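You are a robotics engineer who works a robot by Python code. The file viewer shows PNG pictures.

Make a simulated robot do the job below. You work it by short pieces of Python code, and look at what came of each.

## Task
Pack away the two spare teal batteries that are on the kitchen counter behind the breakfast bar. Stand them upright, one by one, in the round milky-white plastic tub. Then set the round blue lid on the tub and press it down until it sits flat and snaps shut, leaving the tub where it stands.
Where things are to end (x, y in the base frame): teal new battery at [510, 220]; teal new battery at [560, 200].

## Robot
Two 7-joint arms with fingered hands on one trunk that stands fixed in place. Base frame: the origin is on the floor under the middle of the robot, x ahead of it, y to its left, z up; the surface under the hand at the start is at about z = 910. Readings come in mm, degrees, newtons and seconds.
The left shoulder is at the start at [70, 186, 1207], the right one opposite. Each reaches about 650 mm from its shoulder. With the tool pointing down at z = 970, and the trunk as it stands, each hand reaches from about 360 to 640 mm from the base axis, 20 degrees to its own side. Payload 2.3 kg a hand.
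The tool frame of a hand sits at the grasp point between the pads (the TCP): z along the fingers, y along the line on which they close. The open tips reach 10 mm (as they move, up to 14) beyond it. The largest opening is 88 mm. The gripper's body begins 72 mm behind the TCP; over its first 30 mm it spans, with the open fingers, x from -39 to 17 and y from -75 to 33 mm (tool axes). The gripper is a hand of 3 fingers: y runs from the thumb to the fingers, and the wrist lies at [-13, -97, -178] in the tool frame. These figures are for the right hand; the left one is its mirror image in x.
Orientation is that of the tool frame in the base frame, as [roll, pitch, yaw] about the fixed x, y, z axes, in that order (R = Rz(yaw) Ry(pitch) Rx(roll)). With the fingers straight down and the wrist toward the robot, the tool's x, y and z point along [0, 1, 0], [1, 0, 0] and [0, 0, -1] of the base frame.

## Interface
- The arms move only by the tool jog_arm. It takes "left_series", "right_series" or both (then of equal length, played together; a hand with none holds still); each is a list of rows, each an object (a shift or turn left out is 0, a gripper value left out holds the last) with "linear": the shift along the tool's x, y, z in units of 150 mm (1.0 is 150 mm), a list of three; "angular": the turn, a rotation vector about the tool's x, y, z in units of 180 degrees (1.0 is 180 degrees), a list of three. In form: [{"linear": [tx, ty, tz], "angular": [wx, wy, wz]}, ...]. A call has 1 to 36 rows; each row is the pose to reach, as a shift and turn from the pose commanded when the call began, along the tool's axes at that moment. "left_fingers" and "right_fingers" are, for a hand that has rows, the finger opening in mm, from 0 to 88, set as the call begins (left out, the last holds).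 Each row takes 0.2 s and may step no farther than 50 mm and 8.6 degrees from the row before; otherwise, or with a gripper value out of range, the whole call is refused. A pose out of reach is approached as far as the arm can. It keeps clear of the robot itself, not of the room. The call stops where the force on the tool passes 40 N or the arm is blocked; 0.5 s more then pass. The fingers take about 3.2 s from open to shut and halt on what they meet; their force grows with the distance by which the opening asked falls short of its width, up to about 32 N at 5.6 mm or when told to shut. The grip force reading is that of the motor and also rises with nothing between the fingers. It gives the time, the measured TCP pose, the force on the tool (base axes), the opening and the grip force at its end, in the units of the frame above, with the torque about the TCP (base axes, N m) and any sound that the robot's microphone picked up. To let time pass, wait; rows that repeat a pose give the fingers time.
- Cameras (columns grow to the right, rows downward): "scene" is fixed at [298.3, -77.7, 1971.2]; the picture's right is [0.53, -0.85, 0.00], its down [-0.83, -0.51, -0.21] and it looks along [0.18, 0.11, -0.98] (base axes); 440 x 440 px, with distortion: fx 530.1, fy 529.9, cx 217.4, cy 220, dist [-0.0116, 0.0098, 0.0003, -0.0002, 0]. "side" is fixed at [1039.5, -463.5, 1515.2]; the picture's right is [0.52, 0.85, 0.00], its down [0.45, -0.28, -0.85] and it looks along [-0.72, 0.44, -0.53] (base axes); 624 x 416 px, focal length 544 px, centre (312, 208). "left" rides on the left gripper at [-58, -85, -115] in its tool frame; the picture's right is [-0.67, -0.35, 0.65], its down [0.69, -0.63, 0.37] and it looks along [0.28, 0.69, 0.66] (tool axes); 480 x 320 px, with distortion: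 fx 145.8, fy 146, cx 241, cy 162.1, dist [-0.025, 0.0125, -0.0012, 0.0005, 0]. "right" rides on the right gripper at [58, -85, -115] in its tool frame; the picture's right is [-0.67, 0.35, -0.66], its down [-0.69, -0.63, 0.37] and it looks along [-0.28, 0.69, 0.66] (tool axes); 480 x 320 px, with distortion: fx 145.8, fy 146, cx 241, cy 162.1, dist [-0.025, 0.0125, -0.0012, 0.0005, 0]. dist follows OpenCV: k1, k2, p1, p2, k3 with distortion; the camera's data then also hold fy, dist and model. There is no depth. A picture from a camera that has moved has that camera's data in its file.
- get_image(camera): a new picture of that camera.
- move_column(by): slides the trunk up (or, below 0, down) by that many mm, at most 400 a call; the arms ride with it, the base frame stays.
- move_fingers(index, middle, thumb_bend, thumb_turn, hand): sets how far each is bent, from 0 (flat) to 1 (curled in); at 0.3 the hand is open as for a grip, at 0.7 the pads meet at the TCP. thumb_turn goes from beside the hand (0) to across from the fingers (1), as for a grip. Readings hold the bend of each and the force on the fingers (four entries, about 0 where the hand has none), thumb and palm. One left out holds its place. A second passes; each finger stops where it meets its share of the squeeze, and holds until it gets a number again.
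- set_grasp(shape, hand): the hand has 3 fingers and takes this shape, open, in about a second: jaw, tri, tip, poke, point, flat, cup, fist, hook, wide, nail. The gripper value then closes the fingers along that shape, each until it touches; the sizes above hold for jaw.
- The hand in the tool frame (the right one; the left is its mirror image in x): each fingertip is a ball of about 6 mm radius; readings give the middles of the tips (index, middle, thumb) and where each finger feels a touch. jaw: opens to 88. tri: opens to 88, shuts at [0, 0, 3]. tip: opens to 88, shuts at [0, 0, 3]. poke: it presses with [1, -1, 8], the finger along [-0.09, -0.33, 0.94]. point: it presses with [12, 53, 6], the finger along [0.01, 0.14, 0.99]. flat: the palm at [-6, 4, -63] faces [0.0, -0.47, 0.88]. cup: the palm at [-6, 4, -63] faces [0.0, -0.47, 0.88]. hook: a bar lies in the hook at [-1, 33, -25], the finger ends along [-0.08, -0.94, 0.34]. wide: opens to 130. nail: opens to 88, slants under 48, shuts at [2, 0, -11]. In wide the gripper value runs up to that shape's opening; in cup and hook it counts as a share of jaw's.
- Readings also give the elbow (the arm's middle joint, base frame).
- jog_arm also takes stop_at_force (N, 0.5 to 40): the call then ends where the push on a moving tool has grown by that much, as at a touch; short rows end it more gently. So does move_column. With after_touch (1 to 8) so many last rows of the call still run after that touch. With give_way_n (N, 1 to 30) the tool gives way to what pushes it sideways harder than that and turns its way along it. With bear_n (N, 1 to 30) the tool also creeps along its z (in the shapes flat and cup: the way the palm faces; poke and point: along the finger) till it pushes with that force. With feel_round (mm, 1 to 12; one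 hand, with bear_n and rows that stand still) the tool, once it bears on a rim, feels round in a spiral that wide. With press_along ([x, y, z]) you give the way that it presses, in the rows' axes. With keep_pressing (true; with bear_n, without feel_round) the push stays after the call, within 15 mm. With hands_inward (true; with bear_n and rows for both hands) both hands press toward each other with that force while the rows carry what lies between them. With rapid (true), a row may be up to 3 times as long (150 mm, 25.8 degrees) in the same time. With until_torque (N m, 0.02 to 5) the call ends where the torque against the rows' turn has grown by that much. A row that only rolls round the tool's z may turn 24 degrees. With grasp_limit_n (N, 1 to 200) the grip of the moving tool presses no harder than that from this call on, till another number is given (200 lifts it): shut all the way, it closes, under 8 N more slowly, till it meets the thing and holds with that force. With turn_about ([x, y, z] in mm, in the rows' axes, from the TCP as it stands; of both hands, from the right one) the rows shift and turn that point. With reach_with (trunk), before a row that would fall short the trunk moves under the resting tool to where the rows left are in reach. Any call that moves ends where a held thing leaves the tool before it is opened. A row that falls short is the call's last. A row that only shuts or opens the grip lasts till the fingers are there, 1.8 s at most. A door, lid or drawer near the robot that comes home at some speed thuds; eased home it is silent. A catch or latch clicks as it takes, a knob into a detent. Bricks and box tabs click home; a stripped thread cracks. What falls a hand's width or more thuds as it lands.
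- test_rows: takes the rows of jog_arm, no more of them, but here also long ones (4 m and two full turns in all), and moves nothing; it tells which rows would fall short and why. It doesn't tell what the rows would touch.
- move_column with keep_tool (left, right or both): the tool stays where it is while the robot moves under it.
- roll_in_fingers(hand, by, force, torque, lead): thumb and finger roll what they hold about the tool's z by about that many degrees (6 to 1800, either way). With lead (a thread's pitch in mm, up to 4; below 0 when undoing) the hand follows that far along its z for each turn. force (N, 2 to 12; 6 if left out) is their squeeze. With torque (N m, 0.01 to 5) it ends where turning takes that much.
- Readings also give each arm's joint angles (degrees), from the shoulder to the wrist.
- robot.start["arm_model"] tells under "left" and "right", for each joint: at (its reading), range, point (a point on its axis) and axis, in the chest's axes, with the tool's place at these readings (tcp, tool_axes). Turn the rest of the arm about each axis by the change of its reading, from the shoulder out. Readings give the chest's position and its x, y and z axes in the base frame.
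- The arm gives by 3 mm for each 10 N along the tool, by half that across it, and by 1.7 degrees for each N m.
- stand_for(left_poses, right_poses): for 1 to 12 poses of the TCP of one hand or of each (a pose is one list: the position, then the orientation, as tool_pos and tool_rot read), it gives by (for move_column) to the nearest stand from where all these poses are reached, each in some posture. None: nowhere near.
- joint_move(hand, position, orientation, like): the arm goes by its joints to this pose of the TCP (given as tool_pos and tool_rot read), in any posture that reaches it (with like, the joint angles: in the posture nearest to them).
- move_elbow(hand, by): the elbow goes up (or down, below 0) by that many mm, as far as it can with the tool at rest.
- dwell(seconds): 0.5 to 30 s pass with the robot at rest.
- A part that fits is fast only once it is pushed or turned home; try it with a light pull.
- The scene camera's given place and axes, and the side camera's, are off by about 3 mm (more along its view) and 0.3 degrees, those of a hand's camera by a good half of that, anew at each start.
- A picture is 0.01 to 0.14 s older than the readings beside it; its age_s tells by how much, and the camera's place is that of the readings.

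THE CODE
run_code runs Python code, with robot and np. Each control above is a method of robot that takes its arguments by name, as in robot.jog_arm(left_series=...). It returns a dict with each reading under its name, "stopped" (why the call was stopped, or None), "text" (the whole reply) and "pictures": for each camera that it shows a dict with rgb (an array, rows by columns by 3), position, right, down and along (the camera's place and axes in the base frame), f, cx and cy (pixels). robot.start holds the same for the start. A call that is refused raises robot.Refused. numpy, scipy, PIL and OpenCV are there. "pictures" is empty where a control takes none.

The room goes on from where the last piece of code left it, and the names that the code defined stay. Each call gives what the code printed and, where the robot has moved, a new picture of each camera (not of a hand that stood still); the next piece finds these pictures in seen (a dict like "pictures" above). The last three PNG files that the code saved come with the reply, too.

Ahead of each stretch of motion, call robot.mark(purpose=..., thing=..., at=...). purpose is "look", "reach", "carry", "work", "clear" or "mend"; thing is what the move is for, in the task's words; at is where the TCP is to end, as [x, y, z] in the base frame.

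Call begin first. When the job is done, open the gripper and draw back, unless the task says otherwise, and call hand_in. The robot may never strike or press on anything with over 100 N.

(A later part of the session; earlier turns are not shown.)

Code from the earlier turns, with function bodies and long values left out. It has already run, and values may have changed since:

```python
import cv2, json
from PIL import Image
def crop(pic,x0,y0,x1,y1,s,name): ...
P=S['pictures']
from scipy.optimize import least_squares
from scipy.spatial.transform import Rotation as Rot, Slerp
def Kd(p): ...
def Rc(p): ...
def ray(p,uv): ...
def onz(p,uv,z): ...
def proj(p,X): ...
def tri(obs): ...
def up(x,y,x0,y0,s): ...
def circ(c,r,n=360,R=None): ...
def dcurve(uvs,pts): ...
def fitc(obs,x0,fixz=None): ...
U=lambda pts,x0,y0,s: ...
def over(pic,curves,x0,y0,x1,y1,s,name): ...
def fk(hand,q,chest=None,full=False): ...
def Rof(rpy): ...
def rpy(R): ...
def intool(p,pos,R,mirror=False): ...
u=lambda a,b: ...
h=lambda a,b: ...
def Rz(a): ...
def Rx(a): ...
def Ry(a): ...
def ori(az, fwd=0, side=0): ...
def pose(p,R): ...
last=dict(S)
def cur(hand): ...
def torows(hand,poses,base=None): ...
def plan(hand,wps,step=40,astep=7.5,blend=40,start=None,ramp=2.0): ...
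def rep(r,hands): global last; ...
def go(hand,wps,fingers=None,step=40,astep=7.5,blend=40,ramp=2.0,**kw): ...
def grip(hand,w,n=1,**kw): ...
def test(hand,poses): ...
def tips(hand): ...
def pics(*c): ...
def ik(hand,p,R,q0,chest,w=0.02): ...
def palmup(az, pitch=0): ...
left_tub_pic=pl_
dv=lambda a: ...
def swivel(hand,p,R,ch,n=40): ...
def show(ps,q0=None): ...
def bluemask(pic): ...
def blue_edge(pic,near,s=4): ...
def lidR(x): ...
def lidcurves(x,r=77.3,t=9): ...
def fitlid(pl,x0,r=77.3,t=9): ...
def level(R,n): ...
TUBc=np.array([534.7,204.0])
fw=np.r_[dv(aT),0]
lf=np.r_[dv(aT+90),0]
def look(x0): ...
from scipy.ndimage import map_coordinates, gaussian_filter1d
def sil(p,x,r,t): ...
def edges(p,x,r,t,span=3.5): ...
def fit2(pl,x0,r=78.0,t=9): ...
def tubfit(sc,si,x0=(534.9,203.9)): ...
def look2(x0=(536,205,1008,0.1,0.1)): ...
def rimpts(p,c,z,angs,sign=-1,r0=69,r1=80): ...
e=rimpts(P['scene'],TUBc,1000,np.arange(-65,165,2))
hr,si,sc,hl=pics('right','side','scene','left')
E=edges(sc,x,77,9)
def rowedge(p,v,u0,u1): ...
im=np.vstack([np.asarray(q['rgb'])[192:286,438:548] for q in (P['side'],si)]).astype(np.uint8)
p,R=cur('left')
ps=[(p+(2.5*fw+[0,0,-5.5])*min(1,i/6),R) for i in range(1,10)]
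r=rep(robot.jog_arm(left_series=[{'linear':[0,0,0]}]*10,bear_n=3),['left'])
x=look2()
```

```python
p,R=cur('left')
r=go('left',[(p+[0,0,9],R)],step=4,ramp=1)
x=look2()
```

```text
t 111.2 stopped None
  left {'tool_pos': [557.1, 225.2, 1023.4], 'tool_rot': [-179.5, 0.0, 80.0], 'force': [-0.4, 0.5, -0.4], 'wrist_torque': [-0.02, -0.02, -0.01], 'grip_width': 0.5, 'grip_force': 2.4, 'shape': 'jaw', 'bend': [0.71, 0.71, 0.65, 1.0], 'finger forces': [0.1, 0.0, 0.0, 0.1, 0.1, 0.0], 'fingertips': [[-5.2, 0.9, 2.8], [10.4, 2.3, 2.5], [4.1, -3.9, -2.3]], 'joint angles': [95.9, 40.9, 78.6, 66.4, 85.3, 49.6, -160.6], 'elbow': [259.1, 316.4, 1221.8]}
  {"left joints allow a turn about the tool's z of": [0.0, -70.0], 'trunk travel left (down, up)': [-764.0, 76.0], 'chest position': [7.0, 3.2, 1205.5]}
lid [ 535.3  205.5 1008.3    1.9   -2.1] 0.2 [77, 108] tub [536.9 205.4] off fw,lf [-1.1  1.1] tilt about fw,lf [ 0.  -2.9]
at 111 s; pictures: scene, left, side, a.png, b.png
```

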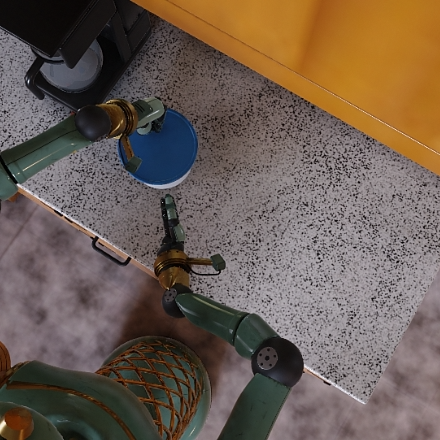

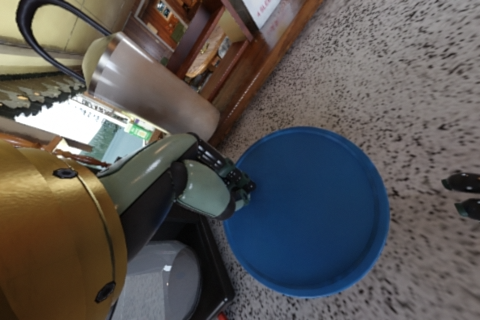

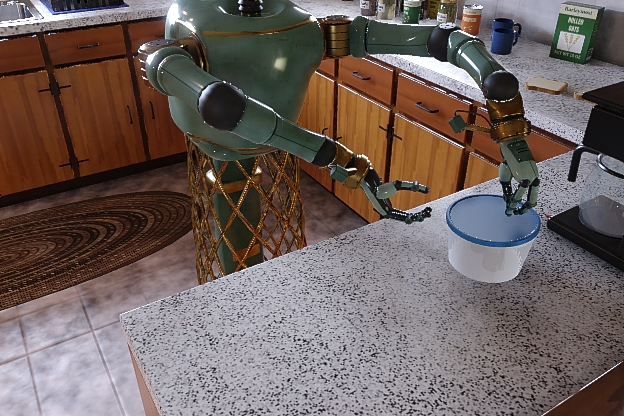

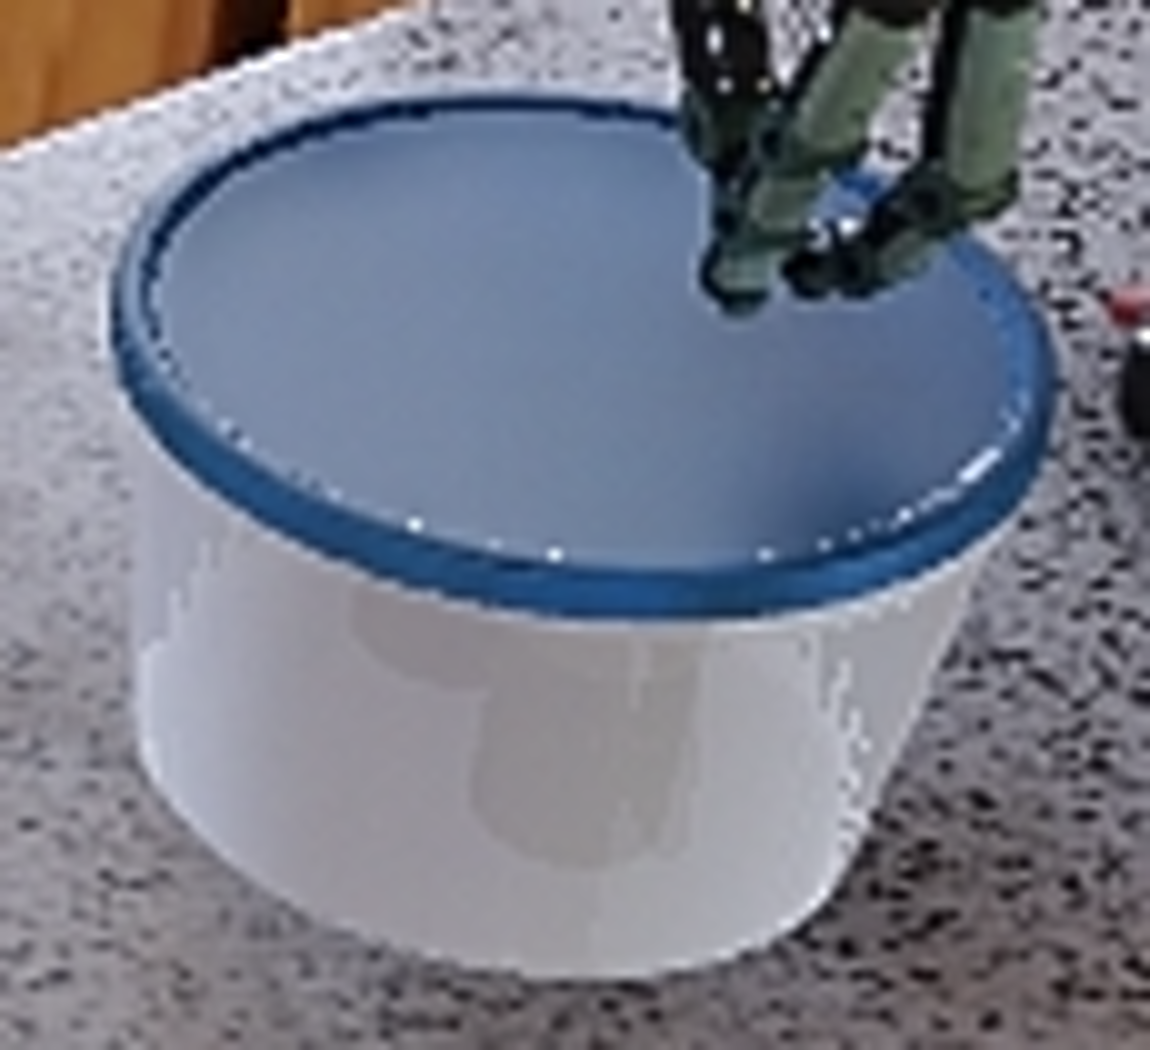

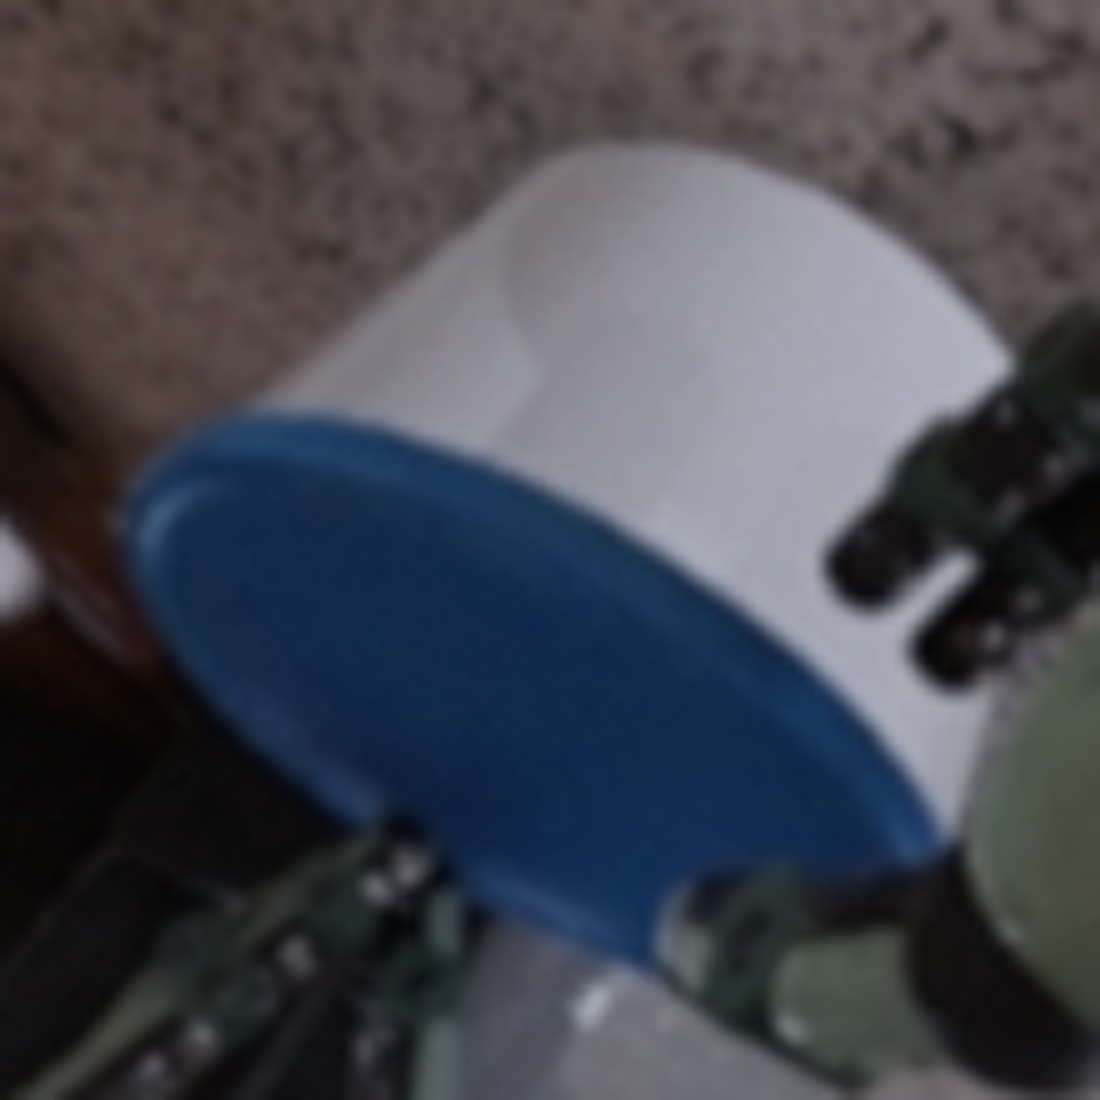

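```python
p,R=cur('right'); t=tips('right')[:2].mean(0); print(t,(t[:2]-TUBc)@fw[:2],(t[:2]-TUBc)@lf[:2])
c0=np.r_[TUBc,0]-79.0*fw-1.0*lf+[0,0,996.5]; c1=c0+4.0*fw+1.0*lf+[0,0,3]
ps=plan('right',[(p+(c0-t),R)],step=7,ramp=1.5)+[(p+(c0-t)+(c1-c0)*i/8,R) for i in range(1,9)]
robot.mark(purpose='work',thing='round blue lid',at=[*map(float,ps[-1][0])])
r=rep(robot.jog_arm(right_series=torows('right',ps)),['right'])
x=look2(); t=tips('right')[:2].mean(0); print(t,(t[:2]-TUBc)@fw[:2],(t[:2]-TUBc)@lf[:2])
hl,=pics('left'); crop(hl,300,130,440,250,9,'c.png')
```

```text
[456.78480248 135.13866908 994.21334819] -103.97949997458824 0.9615016125591386
t 114.4 stopped None
  right {'tool_pos': [475.7, 146.1, 1022.1], 'tool_rot': [-80.9, 4.3, -47.9], 'force': [-0.4, -0.1, -0.4], 'wrist_torque': [0.01, 0.03, -0.03], 'grip_width': 35.2, 'grip_force': 0.1, 'shape': 'jaw', 'bend': [0.55, 0.55, 0.52, 1.0], 'finger forces': [1.1, 0.0, 0.0, 0.1, 0.0, 0.0], 'fingertips': [[5.6, 23.0, 3.3], [-8.9, 23.0, 3.5], [0.2, -24.5, 1.4]], 'touch': [[9.6, 24.4, 10.4], None, None], 'joint angles': [93.3, -2.8, 56.4, 88.9, 8.1, 38.9, 115.1], 'elbow': [297.3, -154.3, 1205.8]}
  {"right joints allow a turn about the tool's z of": [110.0, -80.0], 'trunk travel left (down, up)': [-764.0, 76.0], 'chest position': [6.8, 3.1, 1205.5]}
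lid [ 537.   207.2 1008.8    1.1   -1.4] 0.16 [70, 105] tub [538.7 207.4] off fw,lf [-1.3  1. ] tilt about fw,lf [-0.1 -1.8]
[ 478.67233861  153.24386767 1000.11334819] -75.59914824627597 -0.22933406667721684
at 114 s; pictures: scene, right, side, a.png, b.png, c.png
```

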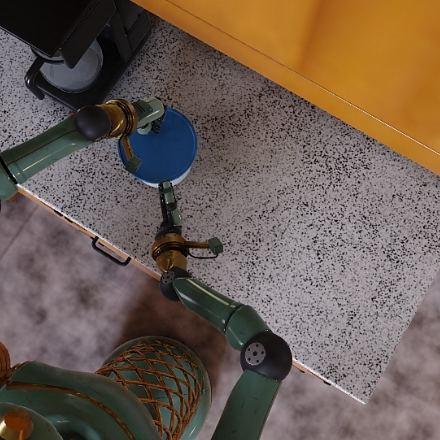

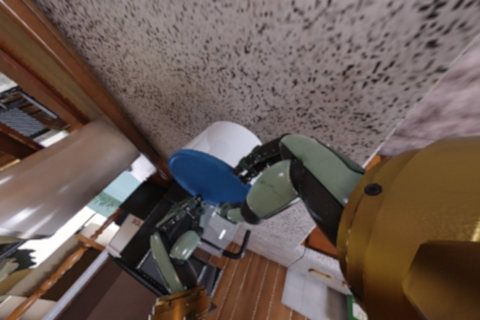

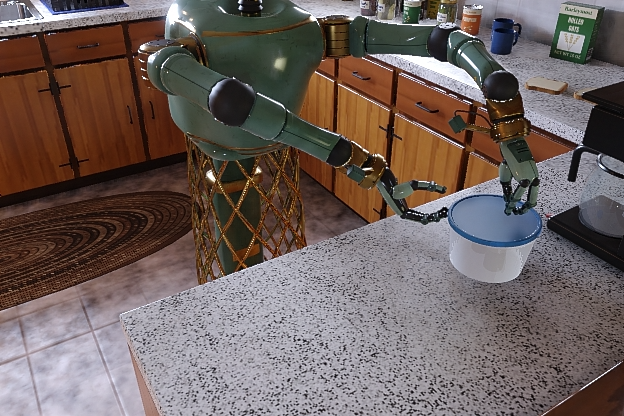

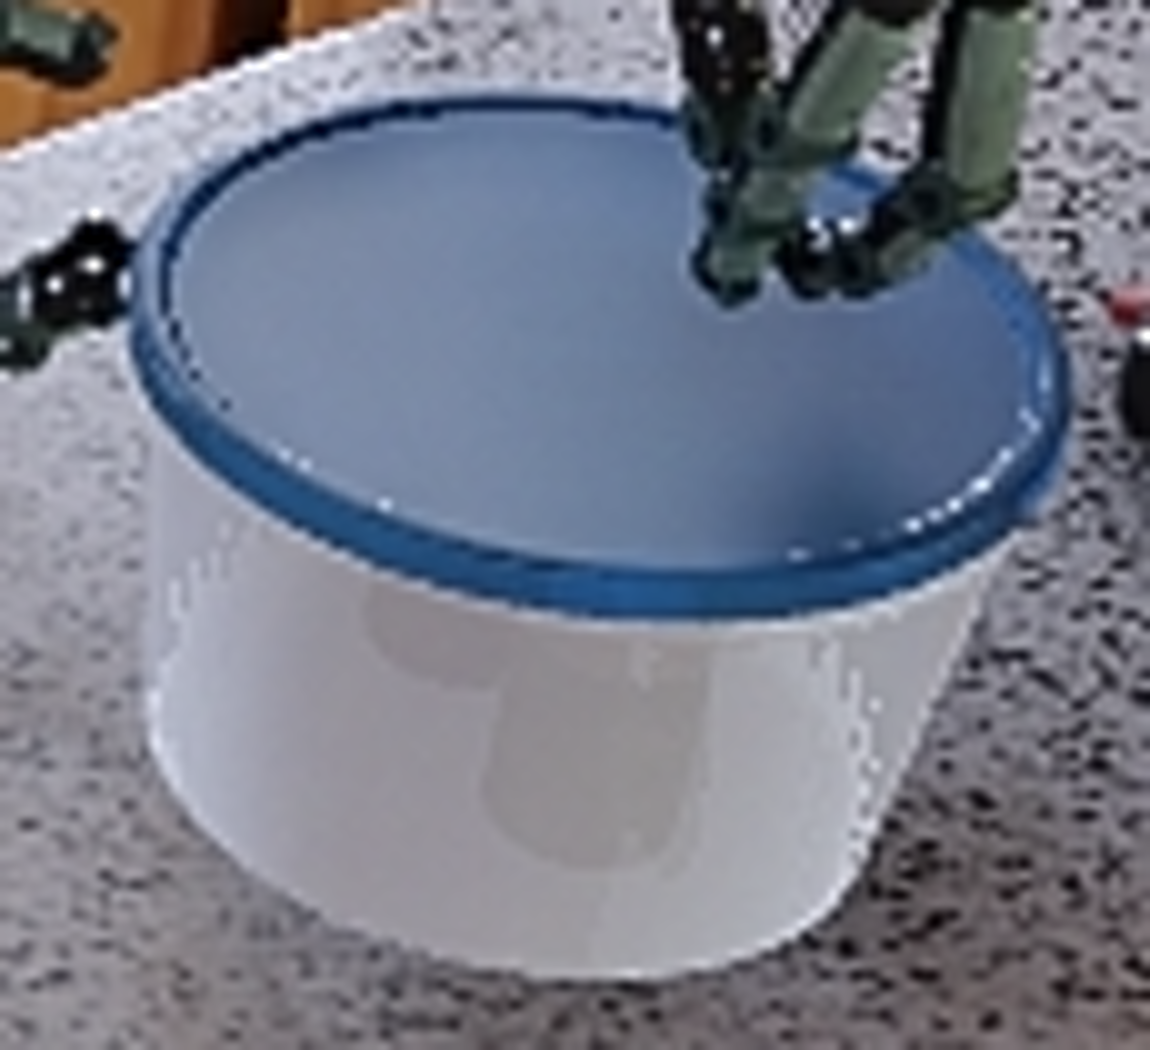

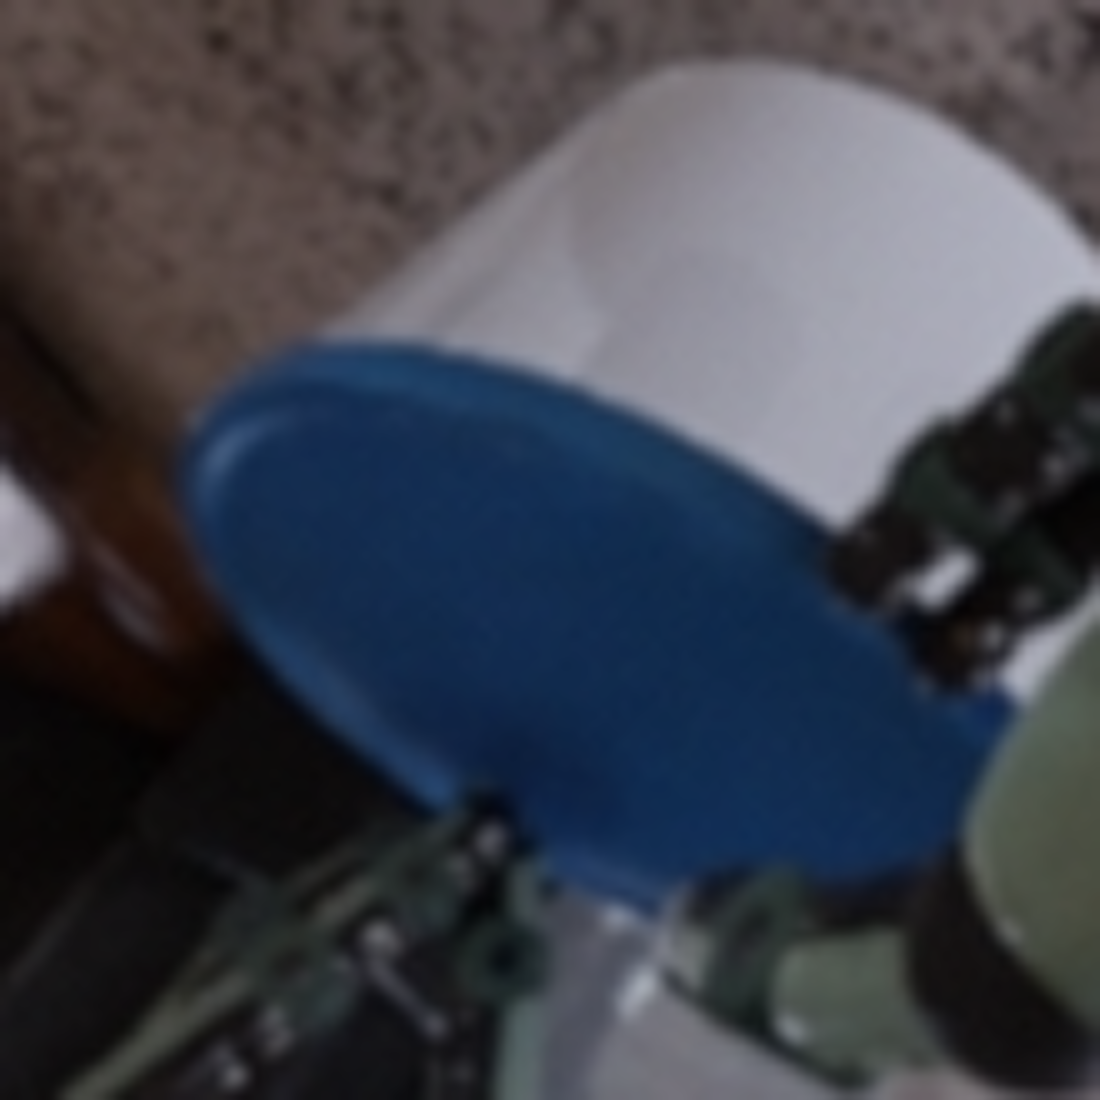

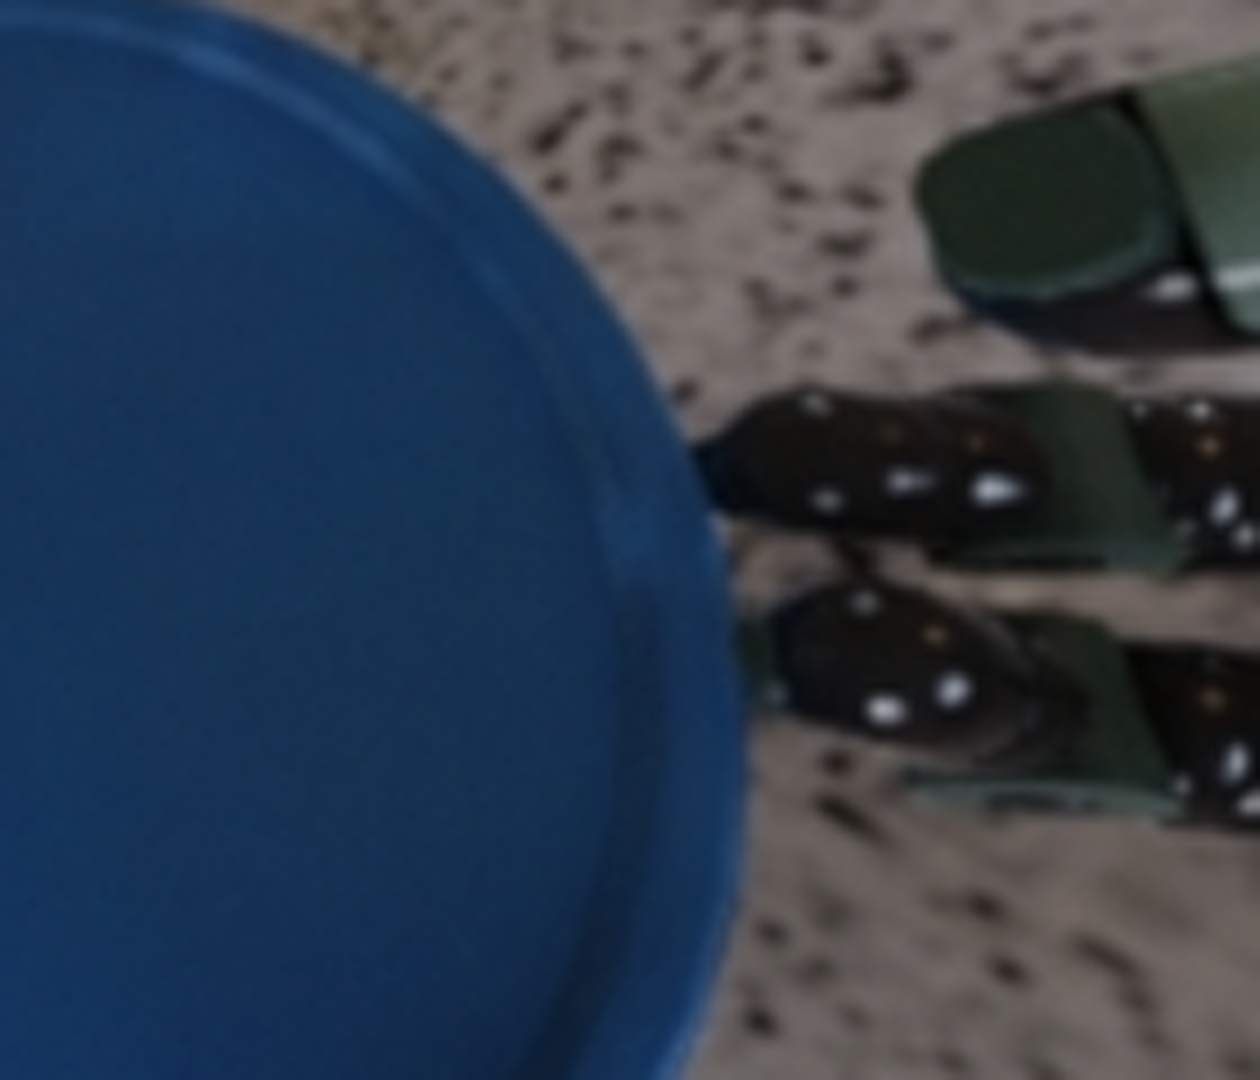

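```python
LC=np.array([537.0,207.2]); TC=np.array([538.7,207.4])
p,R=cur('right'); th=np.array(last['right_fingertips'][2]); nail=np.array([2,23.5,10.3])
Rt=palmup(44,24)
th_h=np.r_[LC-59*dv(44),1012.]; ph=th_h-Rt@th
Rmid=Slerp([0,1],Rot.from_matrix([R,Rt]))(0.2).as_matrix()
pm=(p+R@nail)-7*fw-[0,0,2]-Rmid@nail
ps=plan('right',[(pm,Rmid),(ph,Rt)],step=10,astep=5,blend=4,ramp=2)
for q,Q in ps:
    n_=q+Q@nail; t_=q+Q@th
    print(np.round(q),'nail r,z %.1f %.1f'%(np.linalg.norm(n_[:2]-LC)+3.3,n_[2]+4.5),'thumb r,z %.1f %.1f'%(np.linalg.norm(t_[:2]-LC)+3.3,t_[2]+4.5),'cam',np.round(q+Q@[58,-85,-115]))
Re=Rz(11.5)@Rt
t=test('right',ps+[(np.r_[LC-59*dv(55.5),1003.]-Re@th,Re)])
```

```text
[ 475.  146. 1022.] nail r,z 77.2 1004.6 thumb r,z 92.7 1050.9 cam [ 424.   15. 1086.]
[ 473.  144. 1022.] nail r,z 80.8 1003.3 thumb r,z 93.4 1050.5 cam [ 426.   16. 1094.]
[ 474.  145. 1018.] nail r,z 81.9 999.1 thumb r,z 90.6 1047.1 cam [ 431.   22. 1101.]
[ 476.  148. 1013.] nail r,z 80.2 992.7 thumb r,z 84.8 1041.3 cam [ 439.   30. 1105.]
[ 479.  150. 1007.] nail r,z 78.5 986.5 thumb r,z 79.1 1035.4 cam [ 448.   38. 1109.]
[ 481.  153. 1001.] nail r,z 76.9 980.5 thumb r,z 73.5 1029.2 cam [ 457.   48. 1111.]
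[484. 156. 996.] nail r,z 75.3 974.7 thumb r,z 67.8 1023.0 cam [ 466.   58. 1113.]
[486. 158. 992.] nail r,z 74.1 970.4 thumb r,z 63.7 1018.1 cam [ 473.   65. 1114.]
[486. 159. 990.] nail r,z 73.7 969.0 thumb r,z 62.3 1016.5 cam [ 476.   68. 1115.]
every row is in reach
right fingertips at the last pose, as now bent (base frame): [[499.0, 141.0, 959.0], [486.0, 149.0, 959.0], [504.0, 159.0, 1002.0]]
at 114 s; pictures: scene, side
```

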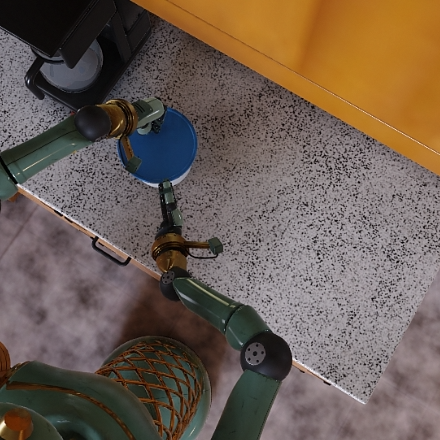

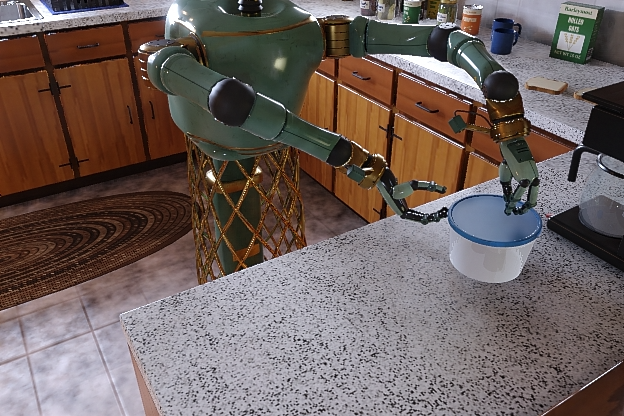

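```python
robot.mark(purpose='mend',thing='round blue lid',at=[*map(float,ph-[0,0,7])])
r=rep(robot.jog_arm(right_series=torows('right',ps)),['right'])
p,R=cur('right'); dn=[float(v) for v in R.T@[0,0,-1]]
r=rep(robot.jog_arm(right_series=[{'linear':[0,0,0]}]*6,bear_n=2.5,press_along=dn),['right'])
x=look2(x); print(tips('right'))
si,=pics('side'); crop(si,390,150,550,290,7,'c.png')
```

```text
t 118.1 stopped None
  right {'tool_pos': [489.0, 160.2, 989.7], 'tool_rot': [-114.2, 0.0, -45.8], 'force': [0.8, -0.4, 0.0], 'wrist_torque': [0.0, 0.01, 0.01], 'grip_width': 35.3, 'grip_force': 0.2, 'shape': 'jaw', 'bend': [0.54, 0.55, 0.52, 1.0], 'finger forces': [0.0, 0.0, 0.0, 0.1, 0.0, 0.1], 'fingertips': [[5.1, 23.4, 3.7], [-8.9, 23.0, 3.5], [0.2, -24.5, 1.4]], 'joint angles': [86.5, -15.6, 78.8, 52.1, 79.6, 53.6, 29.2], 'elbow': [283.6, -101.6, 1185.7]}
  {"right joints allow a turn about the tool's z of": [160.0, -320.0], 'trunk travel left (down, up)': [-764.0, 76.0], 'chest position': [7.4, 3.9, 1205.3]}
t 119.9 stopped None
  right {'tool_pos': [487.9, 159.9, 986.3], 'tool_rot': [-114.2, 0.0, -46.0], 'force': [-0.5, -0.2, 0.4], 'mean force': [-0.14, -0.15, 0.05], 'wrist_torque': [0.02, -0.01, -0.01], 'grip_width': 33.8, 'grip_force': 0.0, 'shape': 'jaw', 'bend': [0.54, 0.55, 0.56, 1.0], 'finger forces': [0.0, 0.1, 0.0, 0.1, 1.2, 0.0], 'fingertips': [[5.1, 23.4, 3.7], [-8.9, 23.0, 3.5], [-0.4, -23.4, 3.5]], 'touch': [None, None, [-0.4, -20.0, 6.1]], 'joint angles': [86.1, -15.6, 78.6, 51.8, 79.4, 53.2, 29.1], 'elbow': [284.3, -104.1, 1184.1]}
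  {"right joints allow a turn about the tool's z of": [160.0, -320.0], 'trunk travel left (down, up)': [-764.0, 76.0], 'chest position': [6.9, 3.5, 1205.4]}
lid [ 537.1  207.3 1009.2    2.4   -2.1] 0.14 [68, 91] tub [539.  208.2] off fw,lf [-2.1  0.6] tilt about fw,lf [ 0.4 -3.1]
[[ 486.9703671   151.91242963  963.43967406]
 [ 477.23187463  161.97036705  963.88650671]
 [ 496.81862222  169.0686788  1006.2088801 ]]
at 120 s; pictures: scene, right, side, a.png, b.png, c.png
```

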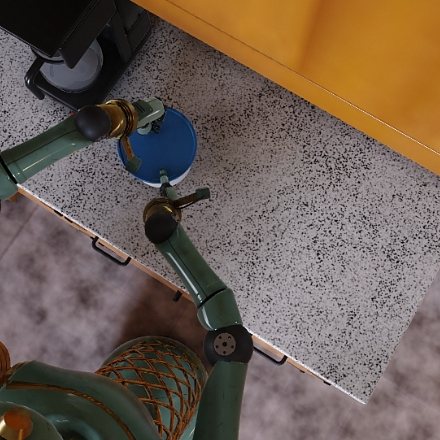

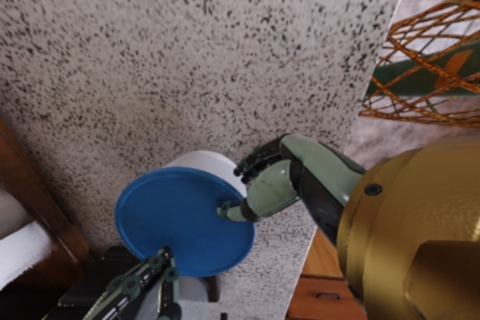

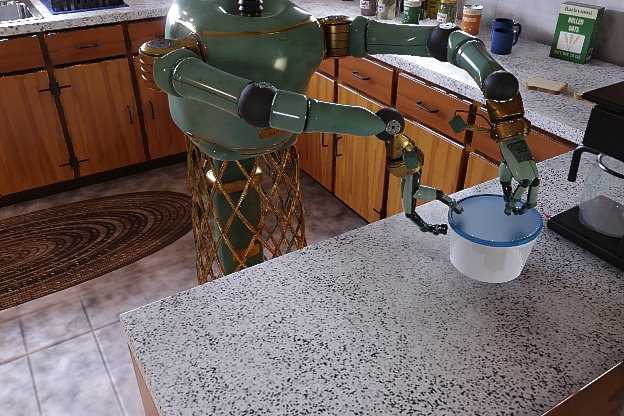

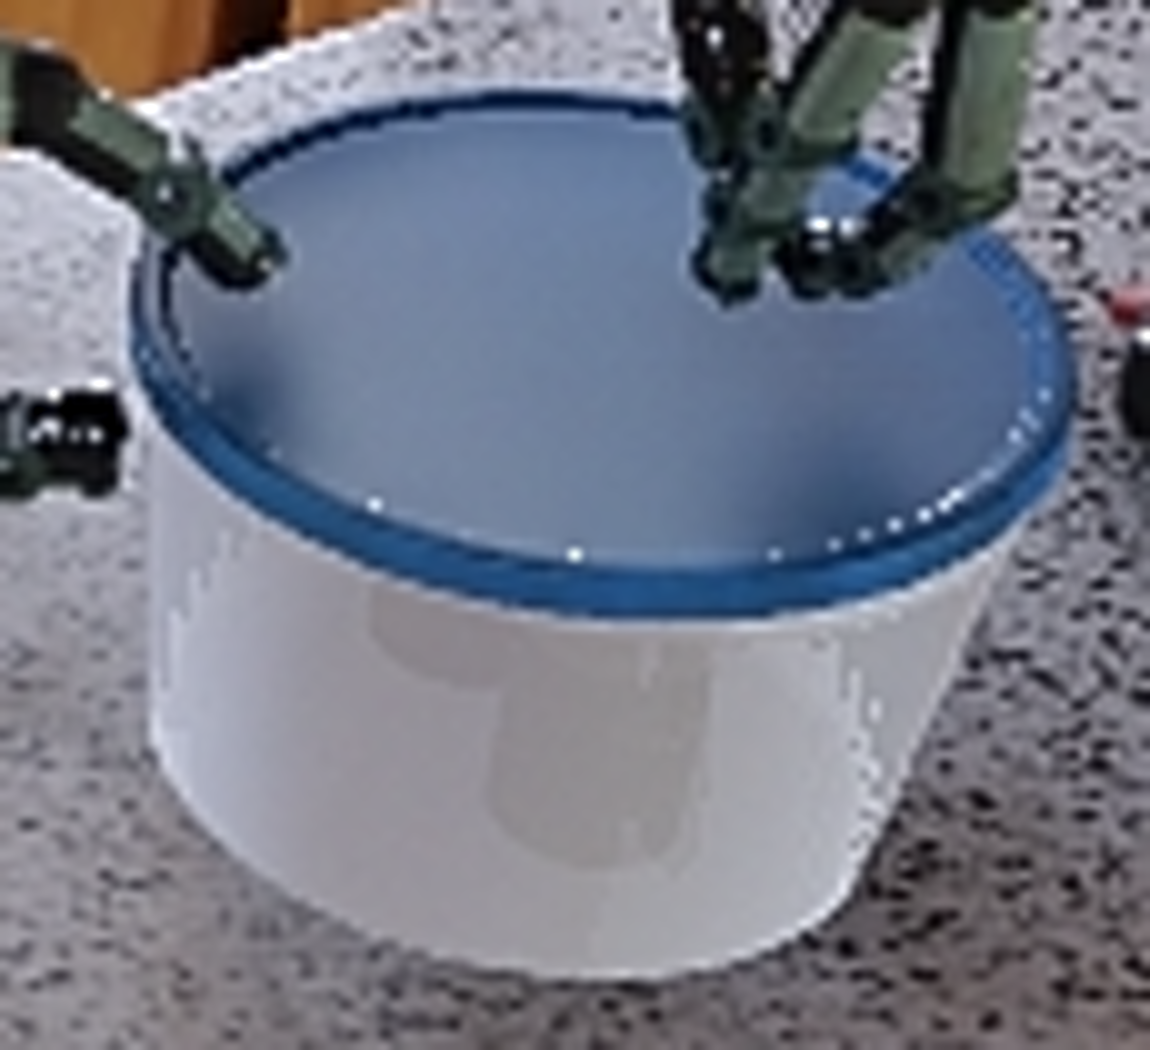

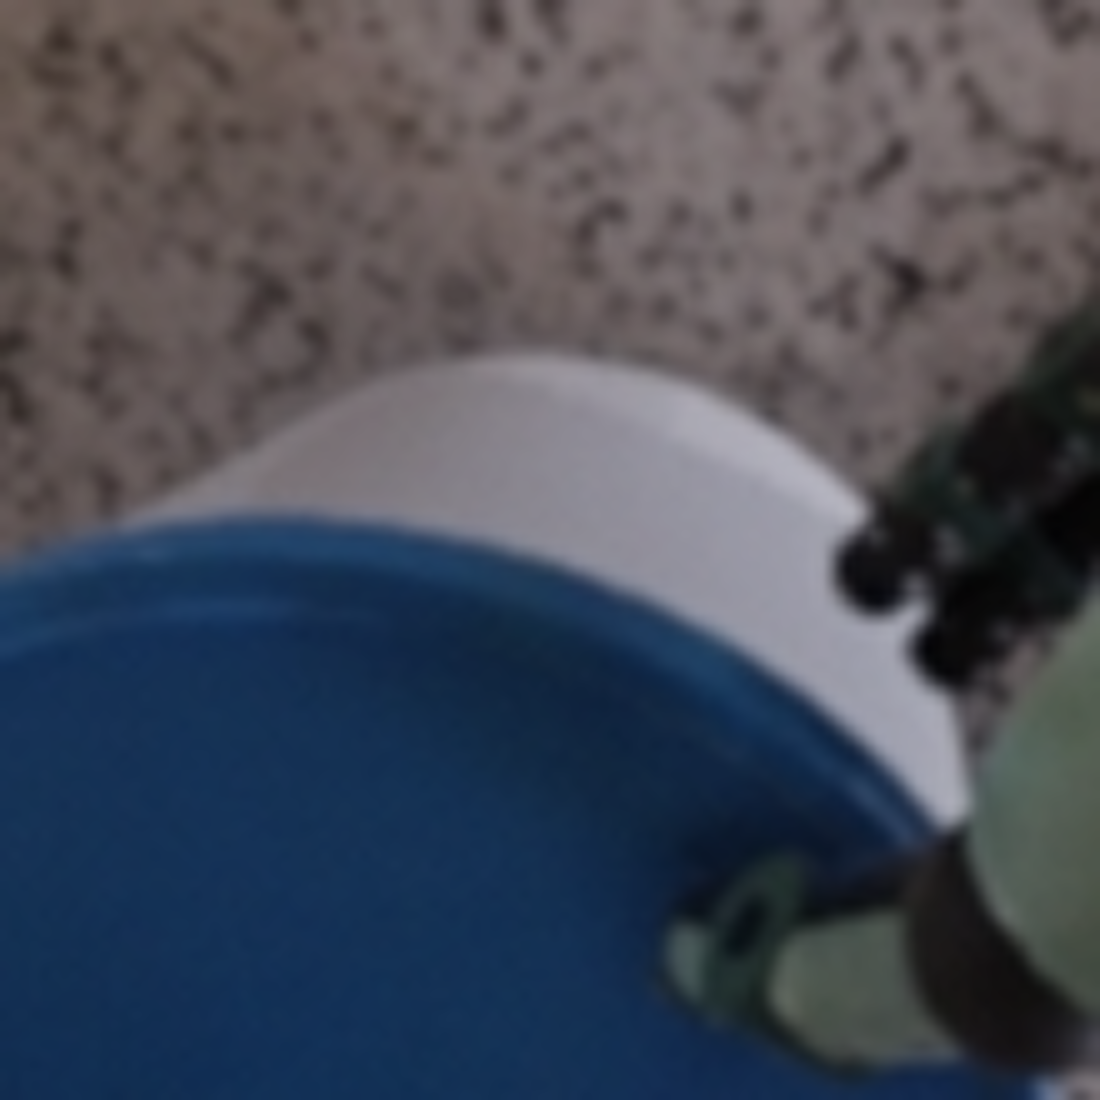

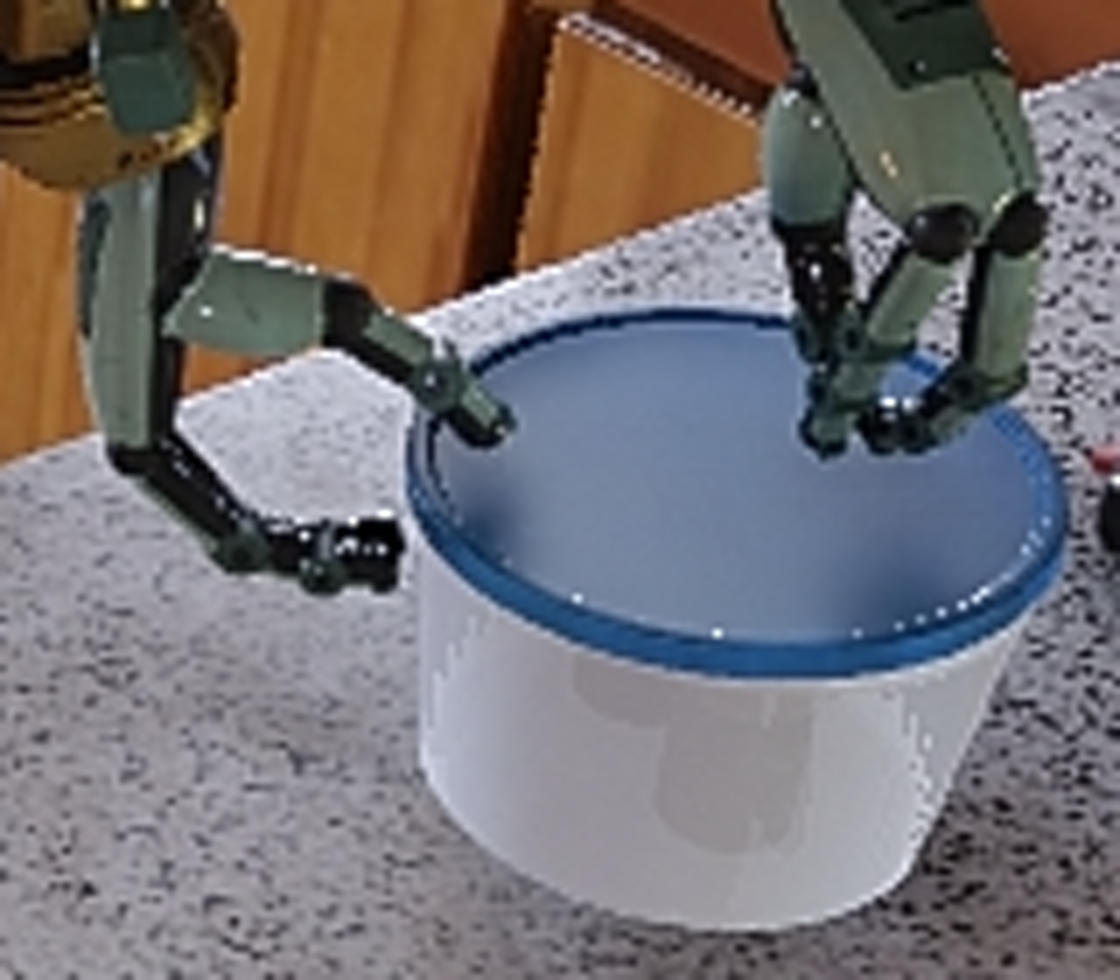

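```python
p,R=cur('right'); dn=[float(v) for v in R.T@[0,0,-1]]
cR=np.r_[LC+2.5*dv(44),0]      # lid centre as the right arm's readings see it
back=-2.5*np.r_[dv(50),0]
ps=[(p+back*.5,R),(p+back,R)]
for i in range(1,10):
    Q=Rz(11.5*i/9); ps.append((cR+back+Q@(p-cR),Q@R))
robot.mark(purpose='work',thing='round blue lid',at=[*map(float,ps[-1][0])])
before=pics('side','scene')
r=rep(robot.jog_arm(right_series=torows('right',ps),bear_n=2.5,press_along=dn),['right'])
x=look2(x); print(tips('right'))
si,=pics('side')
im=np.vstack([np.asarray(q['rgb'])[190:286,425:550] for q in (before[0],si)]).astype(np.uint8)
Image.fromarray(cv2.resize(im,None,fx=7,fy=7,interpolation=cv2.INTER_CUBIC)).save('b.png')
```

```text
t 122.5 stopped None
  right {'tool_pos': [498.2, 147.8, 984.5], 'tool_rot': [-113.7, 0.0, -34.5], 'force': [-1.2, -0.2, 3.0], 'wrist_torque': [0.0, -0.07, 0.02], 'grip_width': 34.2, 'grip_force': 0.0, 'shape': 'jaw', 'bend': [0.54, 0.55, 0.55, 1.0], 'finger forces': [0.1, 0.1, 0.0, 0.0, 3.0, 0.1], 'fingertips': [[5.1, 23.4, 3.7], [-8.9, 23.0, 3.5], [-0.4, -23.4, 3.5]], 'touch': [None, None, [-0.4, -19.4, 5.2]], 'joint angles': [84.0, -10.8, 82.6, 49.6, 86.2, 52.1, 6.5], 'elbow': [290.4, -119.9, 1178.9]}
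  {"right joints allow a turn about the tool's z of": [30.0, -200.0], 'trunk travel left (down, up)': [-764.0, 76.0], 'chest position': [5.2, 3.0, 1207.1]}
lid [ 536.6  204.1 1010.9    4.1   -3. ] 0.14 [60, 91] tub [538.8 207.7] off fw,lf [-4.1 -1.3] tilt about fw,lf [ 1. -5.]
[[ 498.99462245  139.9520447   961.58628854]
 [ 487.4441947   147.86330999  962.03294313]
 [ 505.01295706  158.41912095 1004.51968747]]
at 122 s; pictures: scene, right, side, a.png, b.png
```

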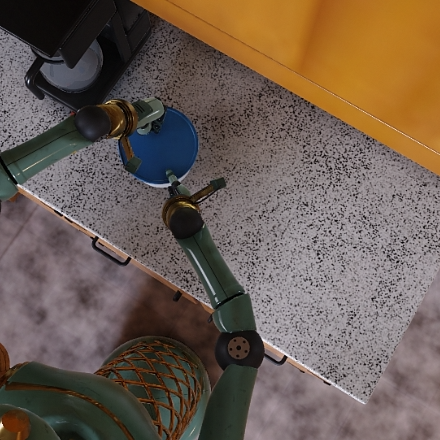

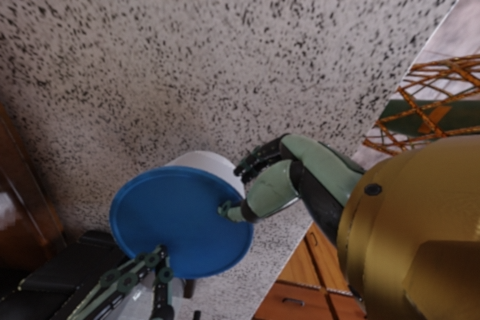

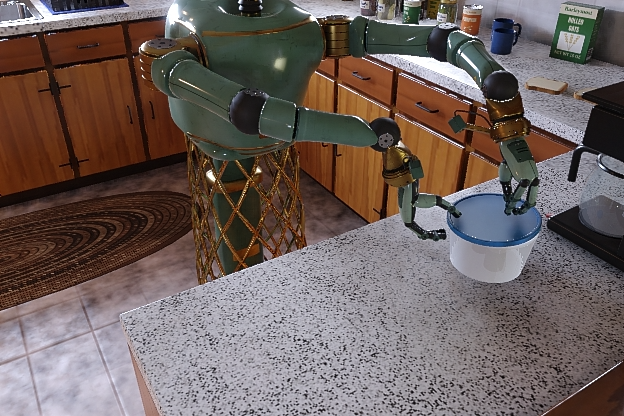

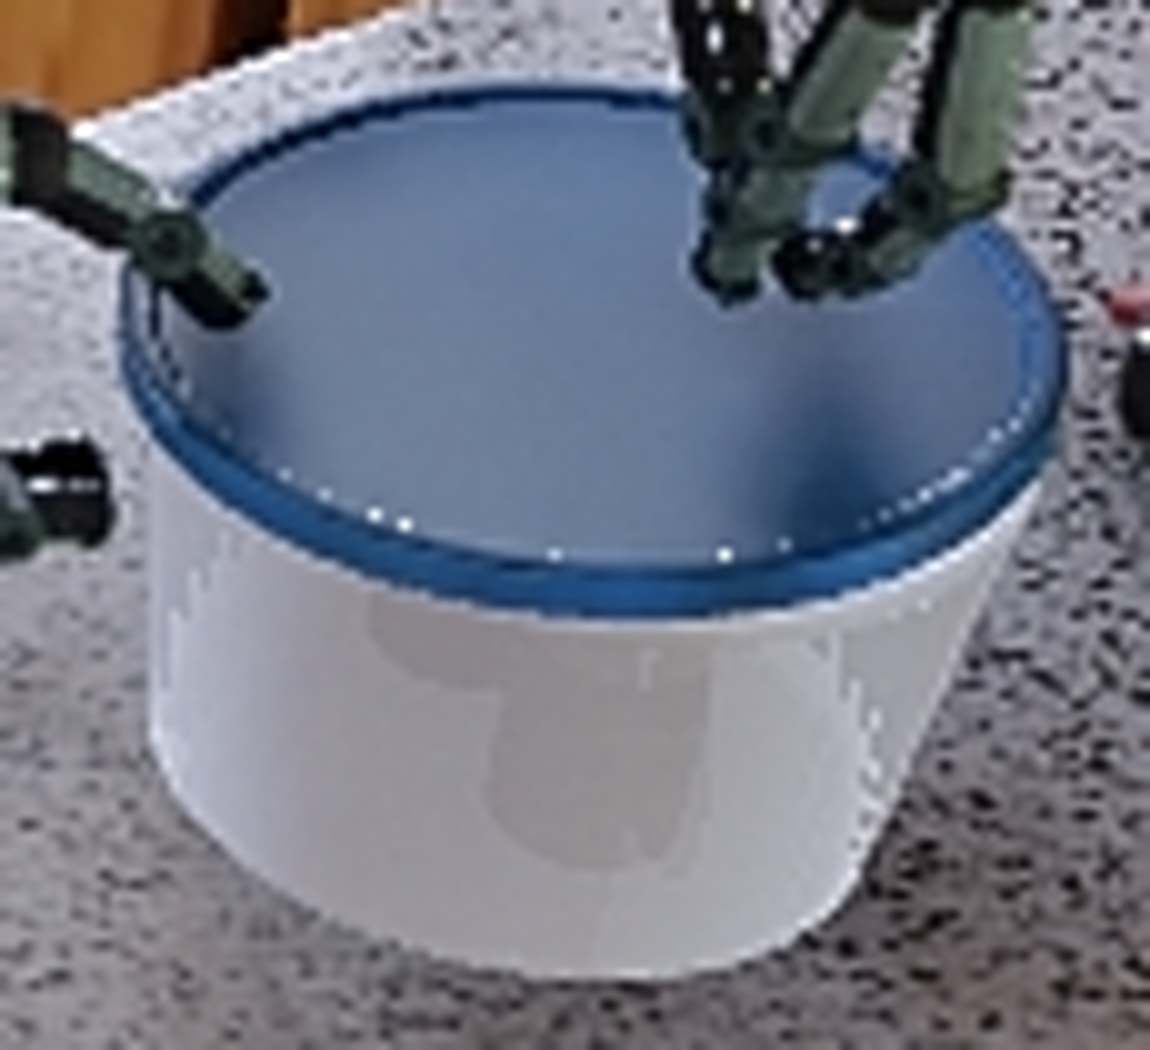

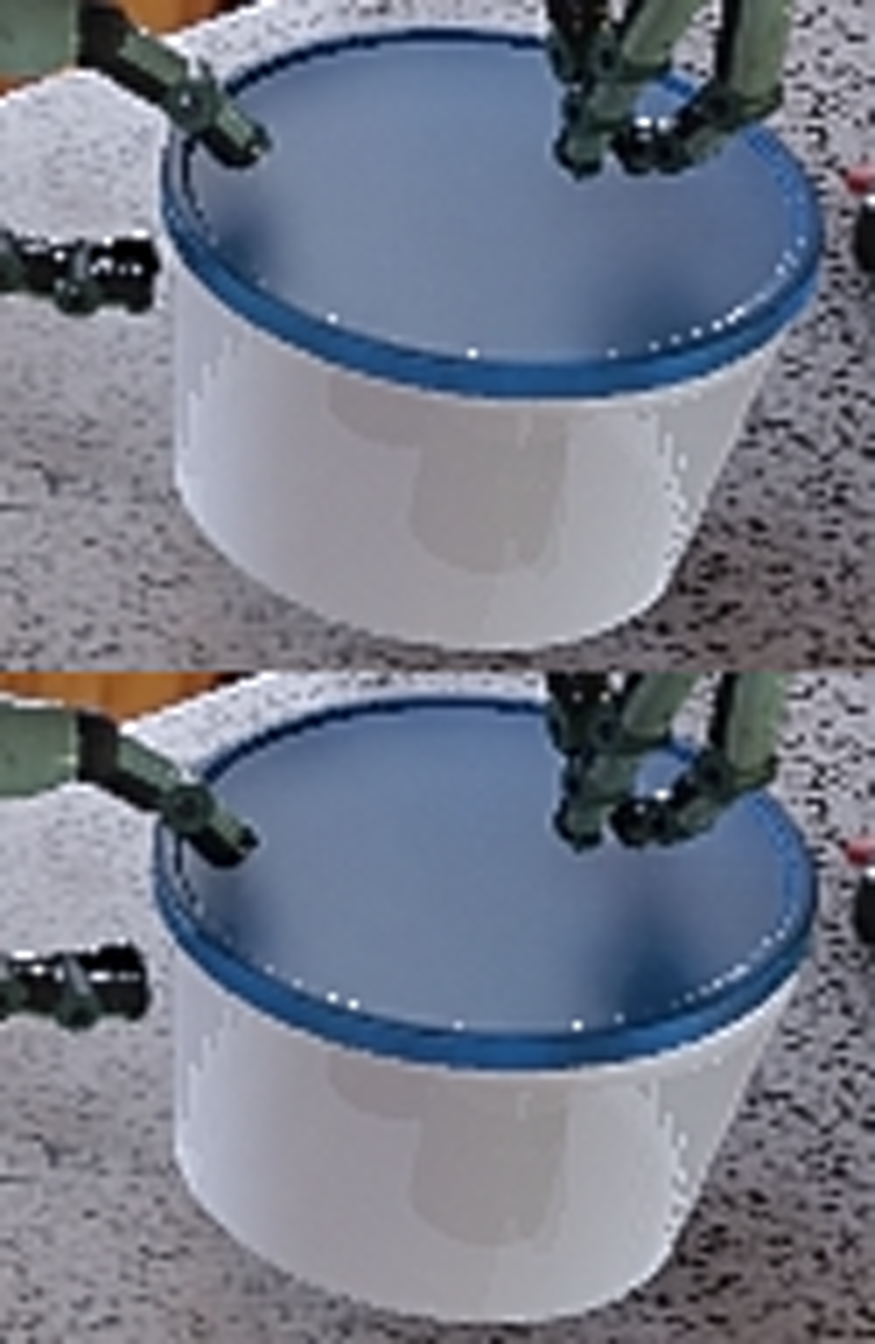

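```python
p,R=cur('right'); dn=[float(v) for v in R.T@[0,0,-1]]
ps=[(p+np.r_[dv(62),0]*5.0*i/7,R) for i in range(1,8)]
robot.mark(purpose='work',thing='round blue lid',at=[*map(float,ps[-1][0])])
r=rep(robot.jog_arm(right_series=torows('right',ps),bear_n=2.5,press_along=dn),['right'])
x=look2(x); print(tips('right'))
```

```text
t 124.4 stopped None
  right {'tool_pos': [498.8, 151.9, 986.0], 'tool_rot': [-113.8, 0.0, -34.6], 'force': [-1.9, -0.7, 2.8], 'wrist_torque': [0.07, -0.04, 0.01], 'grip_width': 35.2, 'grip_force': 0.1, 'shape': 'jaw', 'bend': [0.54, 0.55, 0.54, 1.0], 'finger forces': [0.0, 0.0, 0.0, 0.1, 3.6, 0.0], 'fingertips': [[5.1, 23.4, 3.7], [-8.9, 23.0, 3.5], [1.0, -23.3, 2.1]], 'touch': [None, None, [0.6, -19.2, 5.1]], 'joint angles': [83.5, -13.3, 83.2, 45.1, 87.1, 52.5, 4.1], 'elbow': [285.1, -113.5, 1180.1]}
  {"right joints allow a turn about the tool's z of": [20.0, -190.0], 'trunk travel left (down, up)': [-764.0, 76.0], 'chest position': [5.6, 1.7, 1206.2]}
lid [ 538.   205.5 1008.4    2.9   -1. ] 0.23 [67, 99] tub [539.  208.1] off fw,lf [-2.4 -1.2] tilt about fw,lf [ 1.5 -2.6]
[[ 499.55822001  144.01775849  963.09682618]
 [ 488.02206029  151.94981273  963.5435191 ]
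 [ 506.0534107   160.65336954 1006.47111514]]
at 124 s; pictures: scene, right, side, a.png, b.png
```

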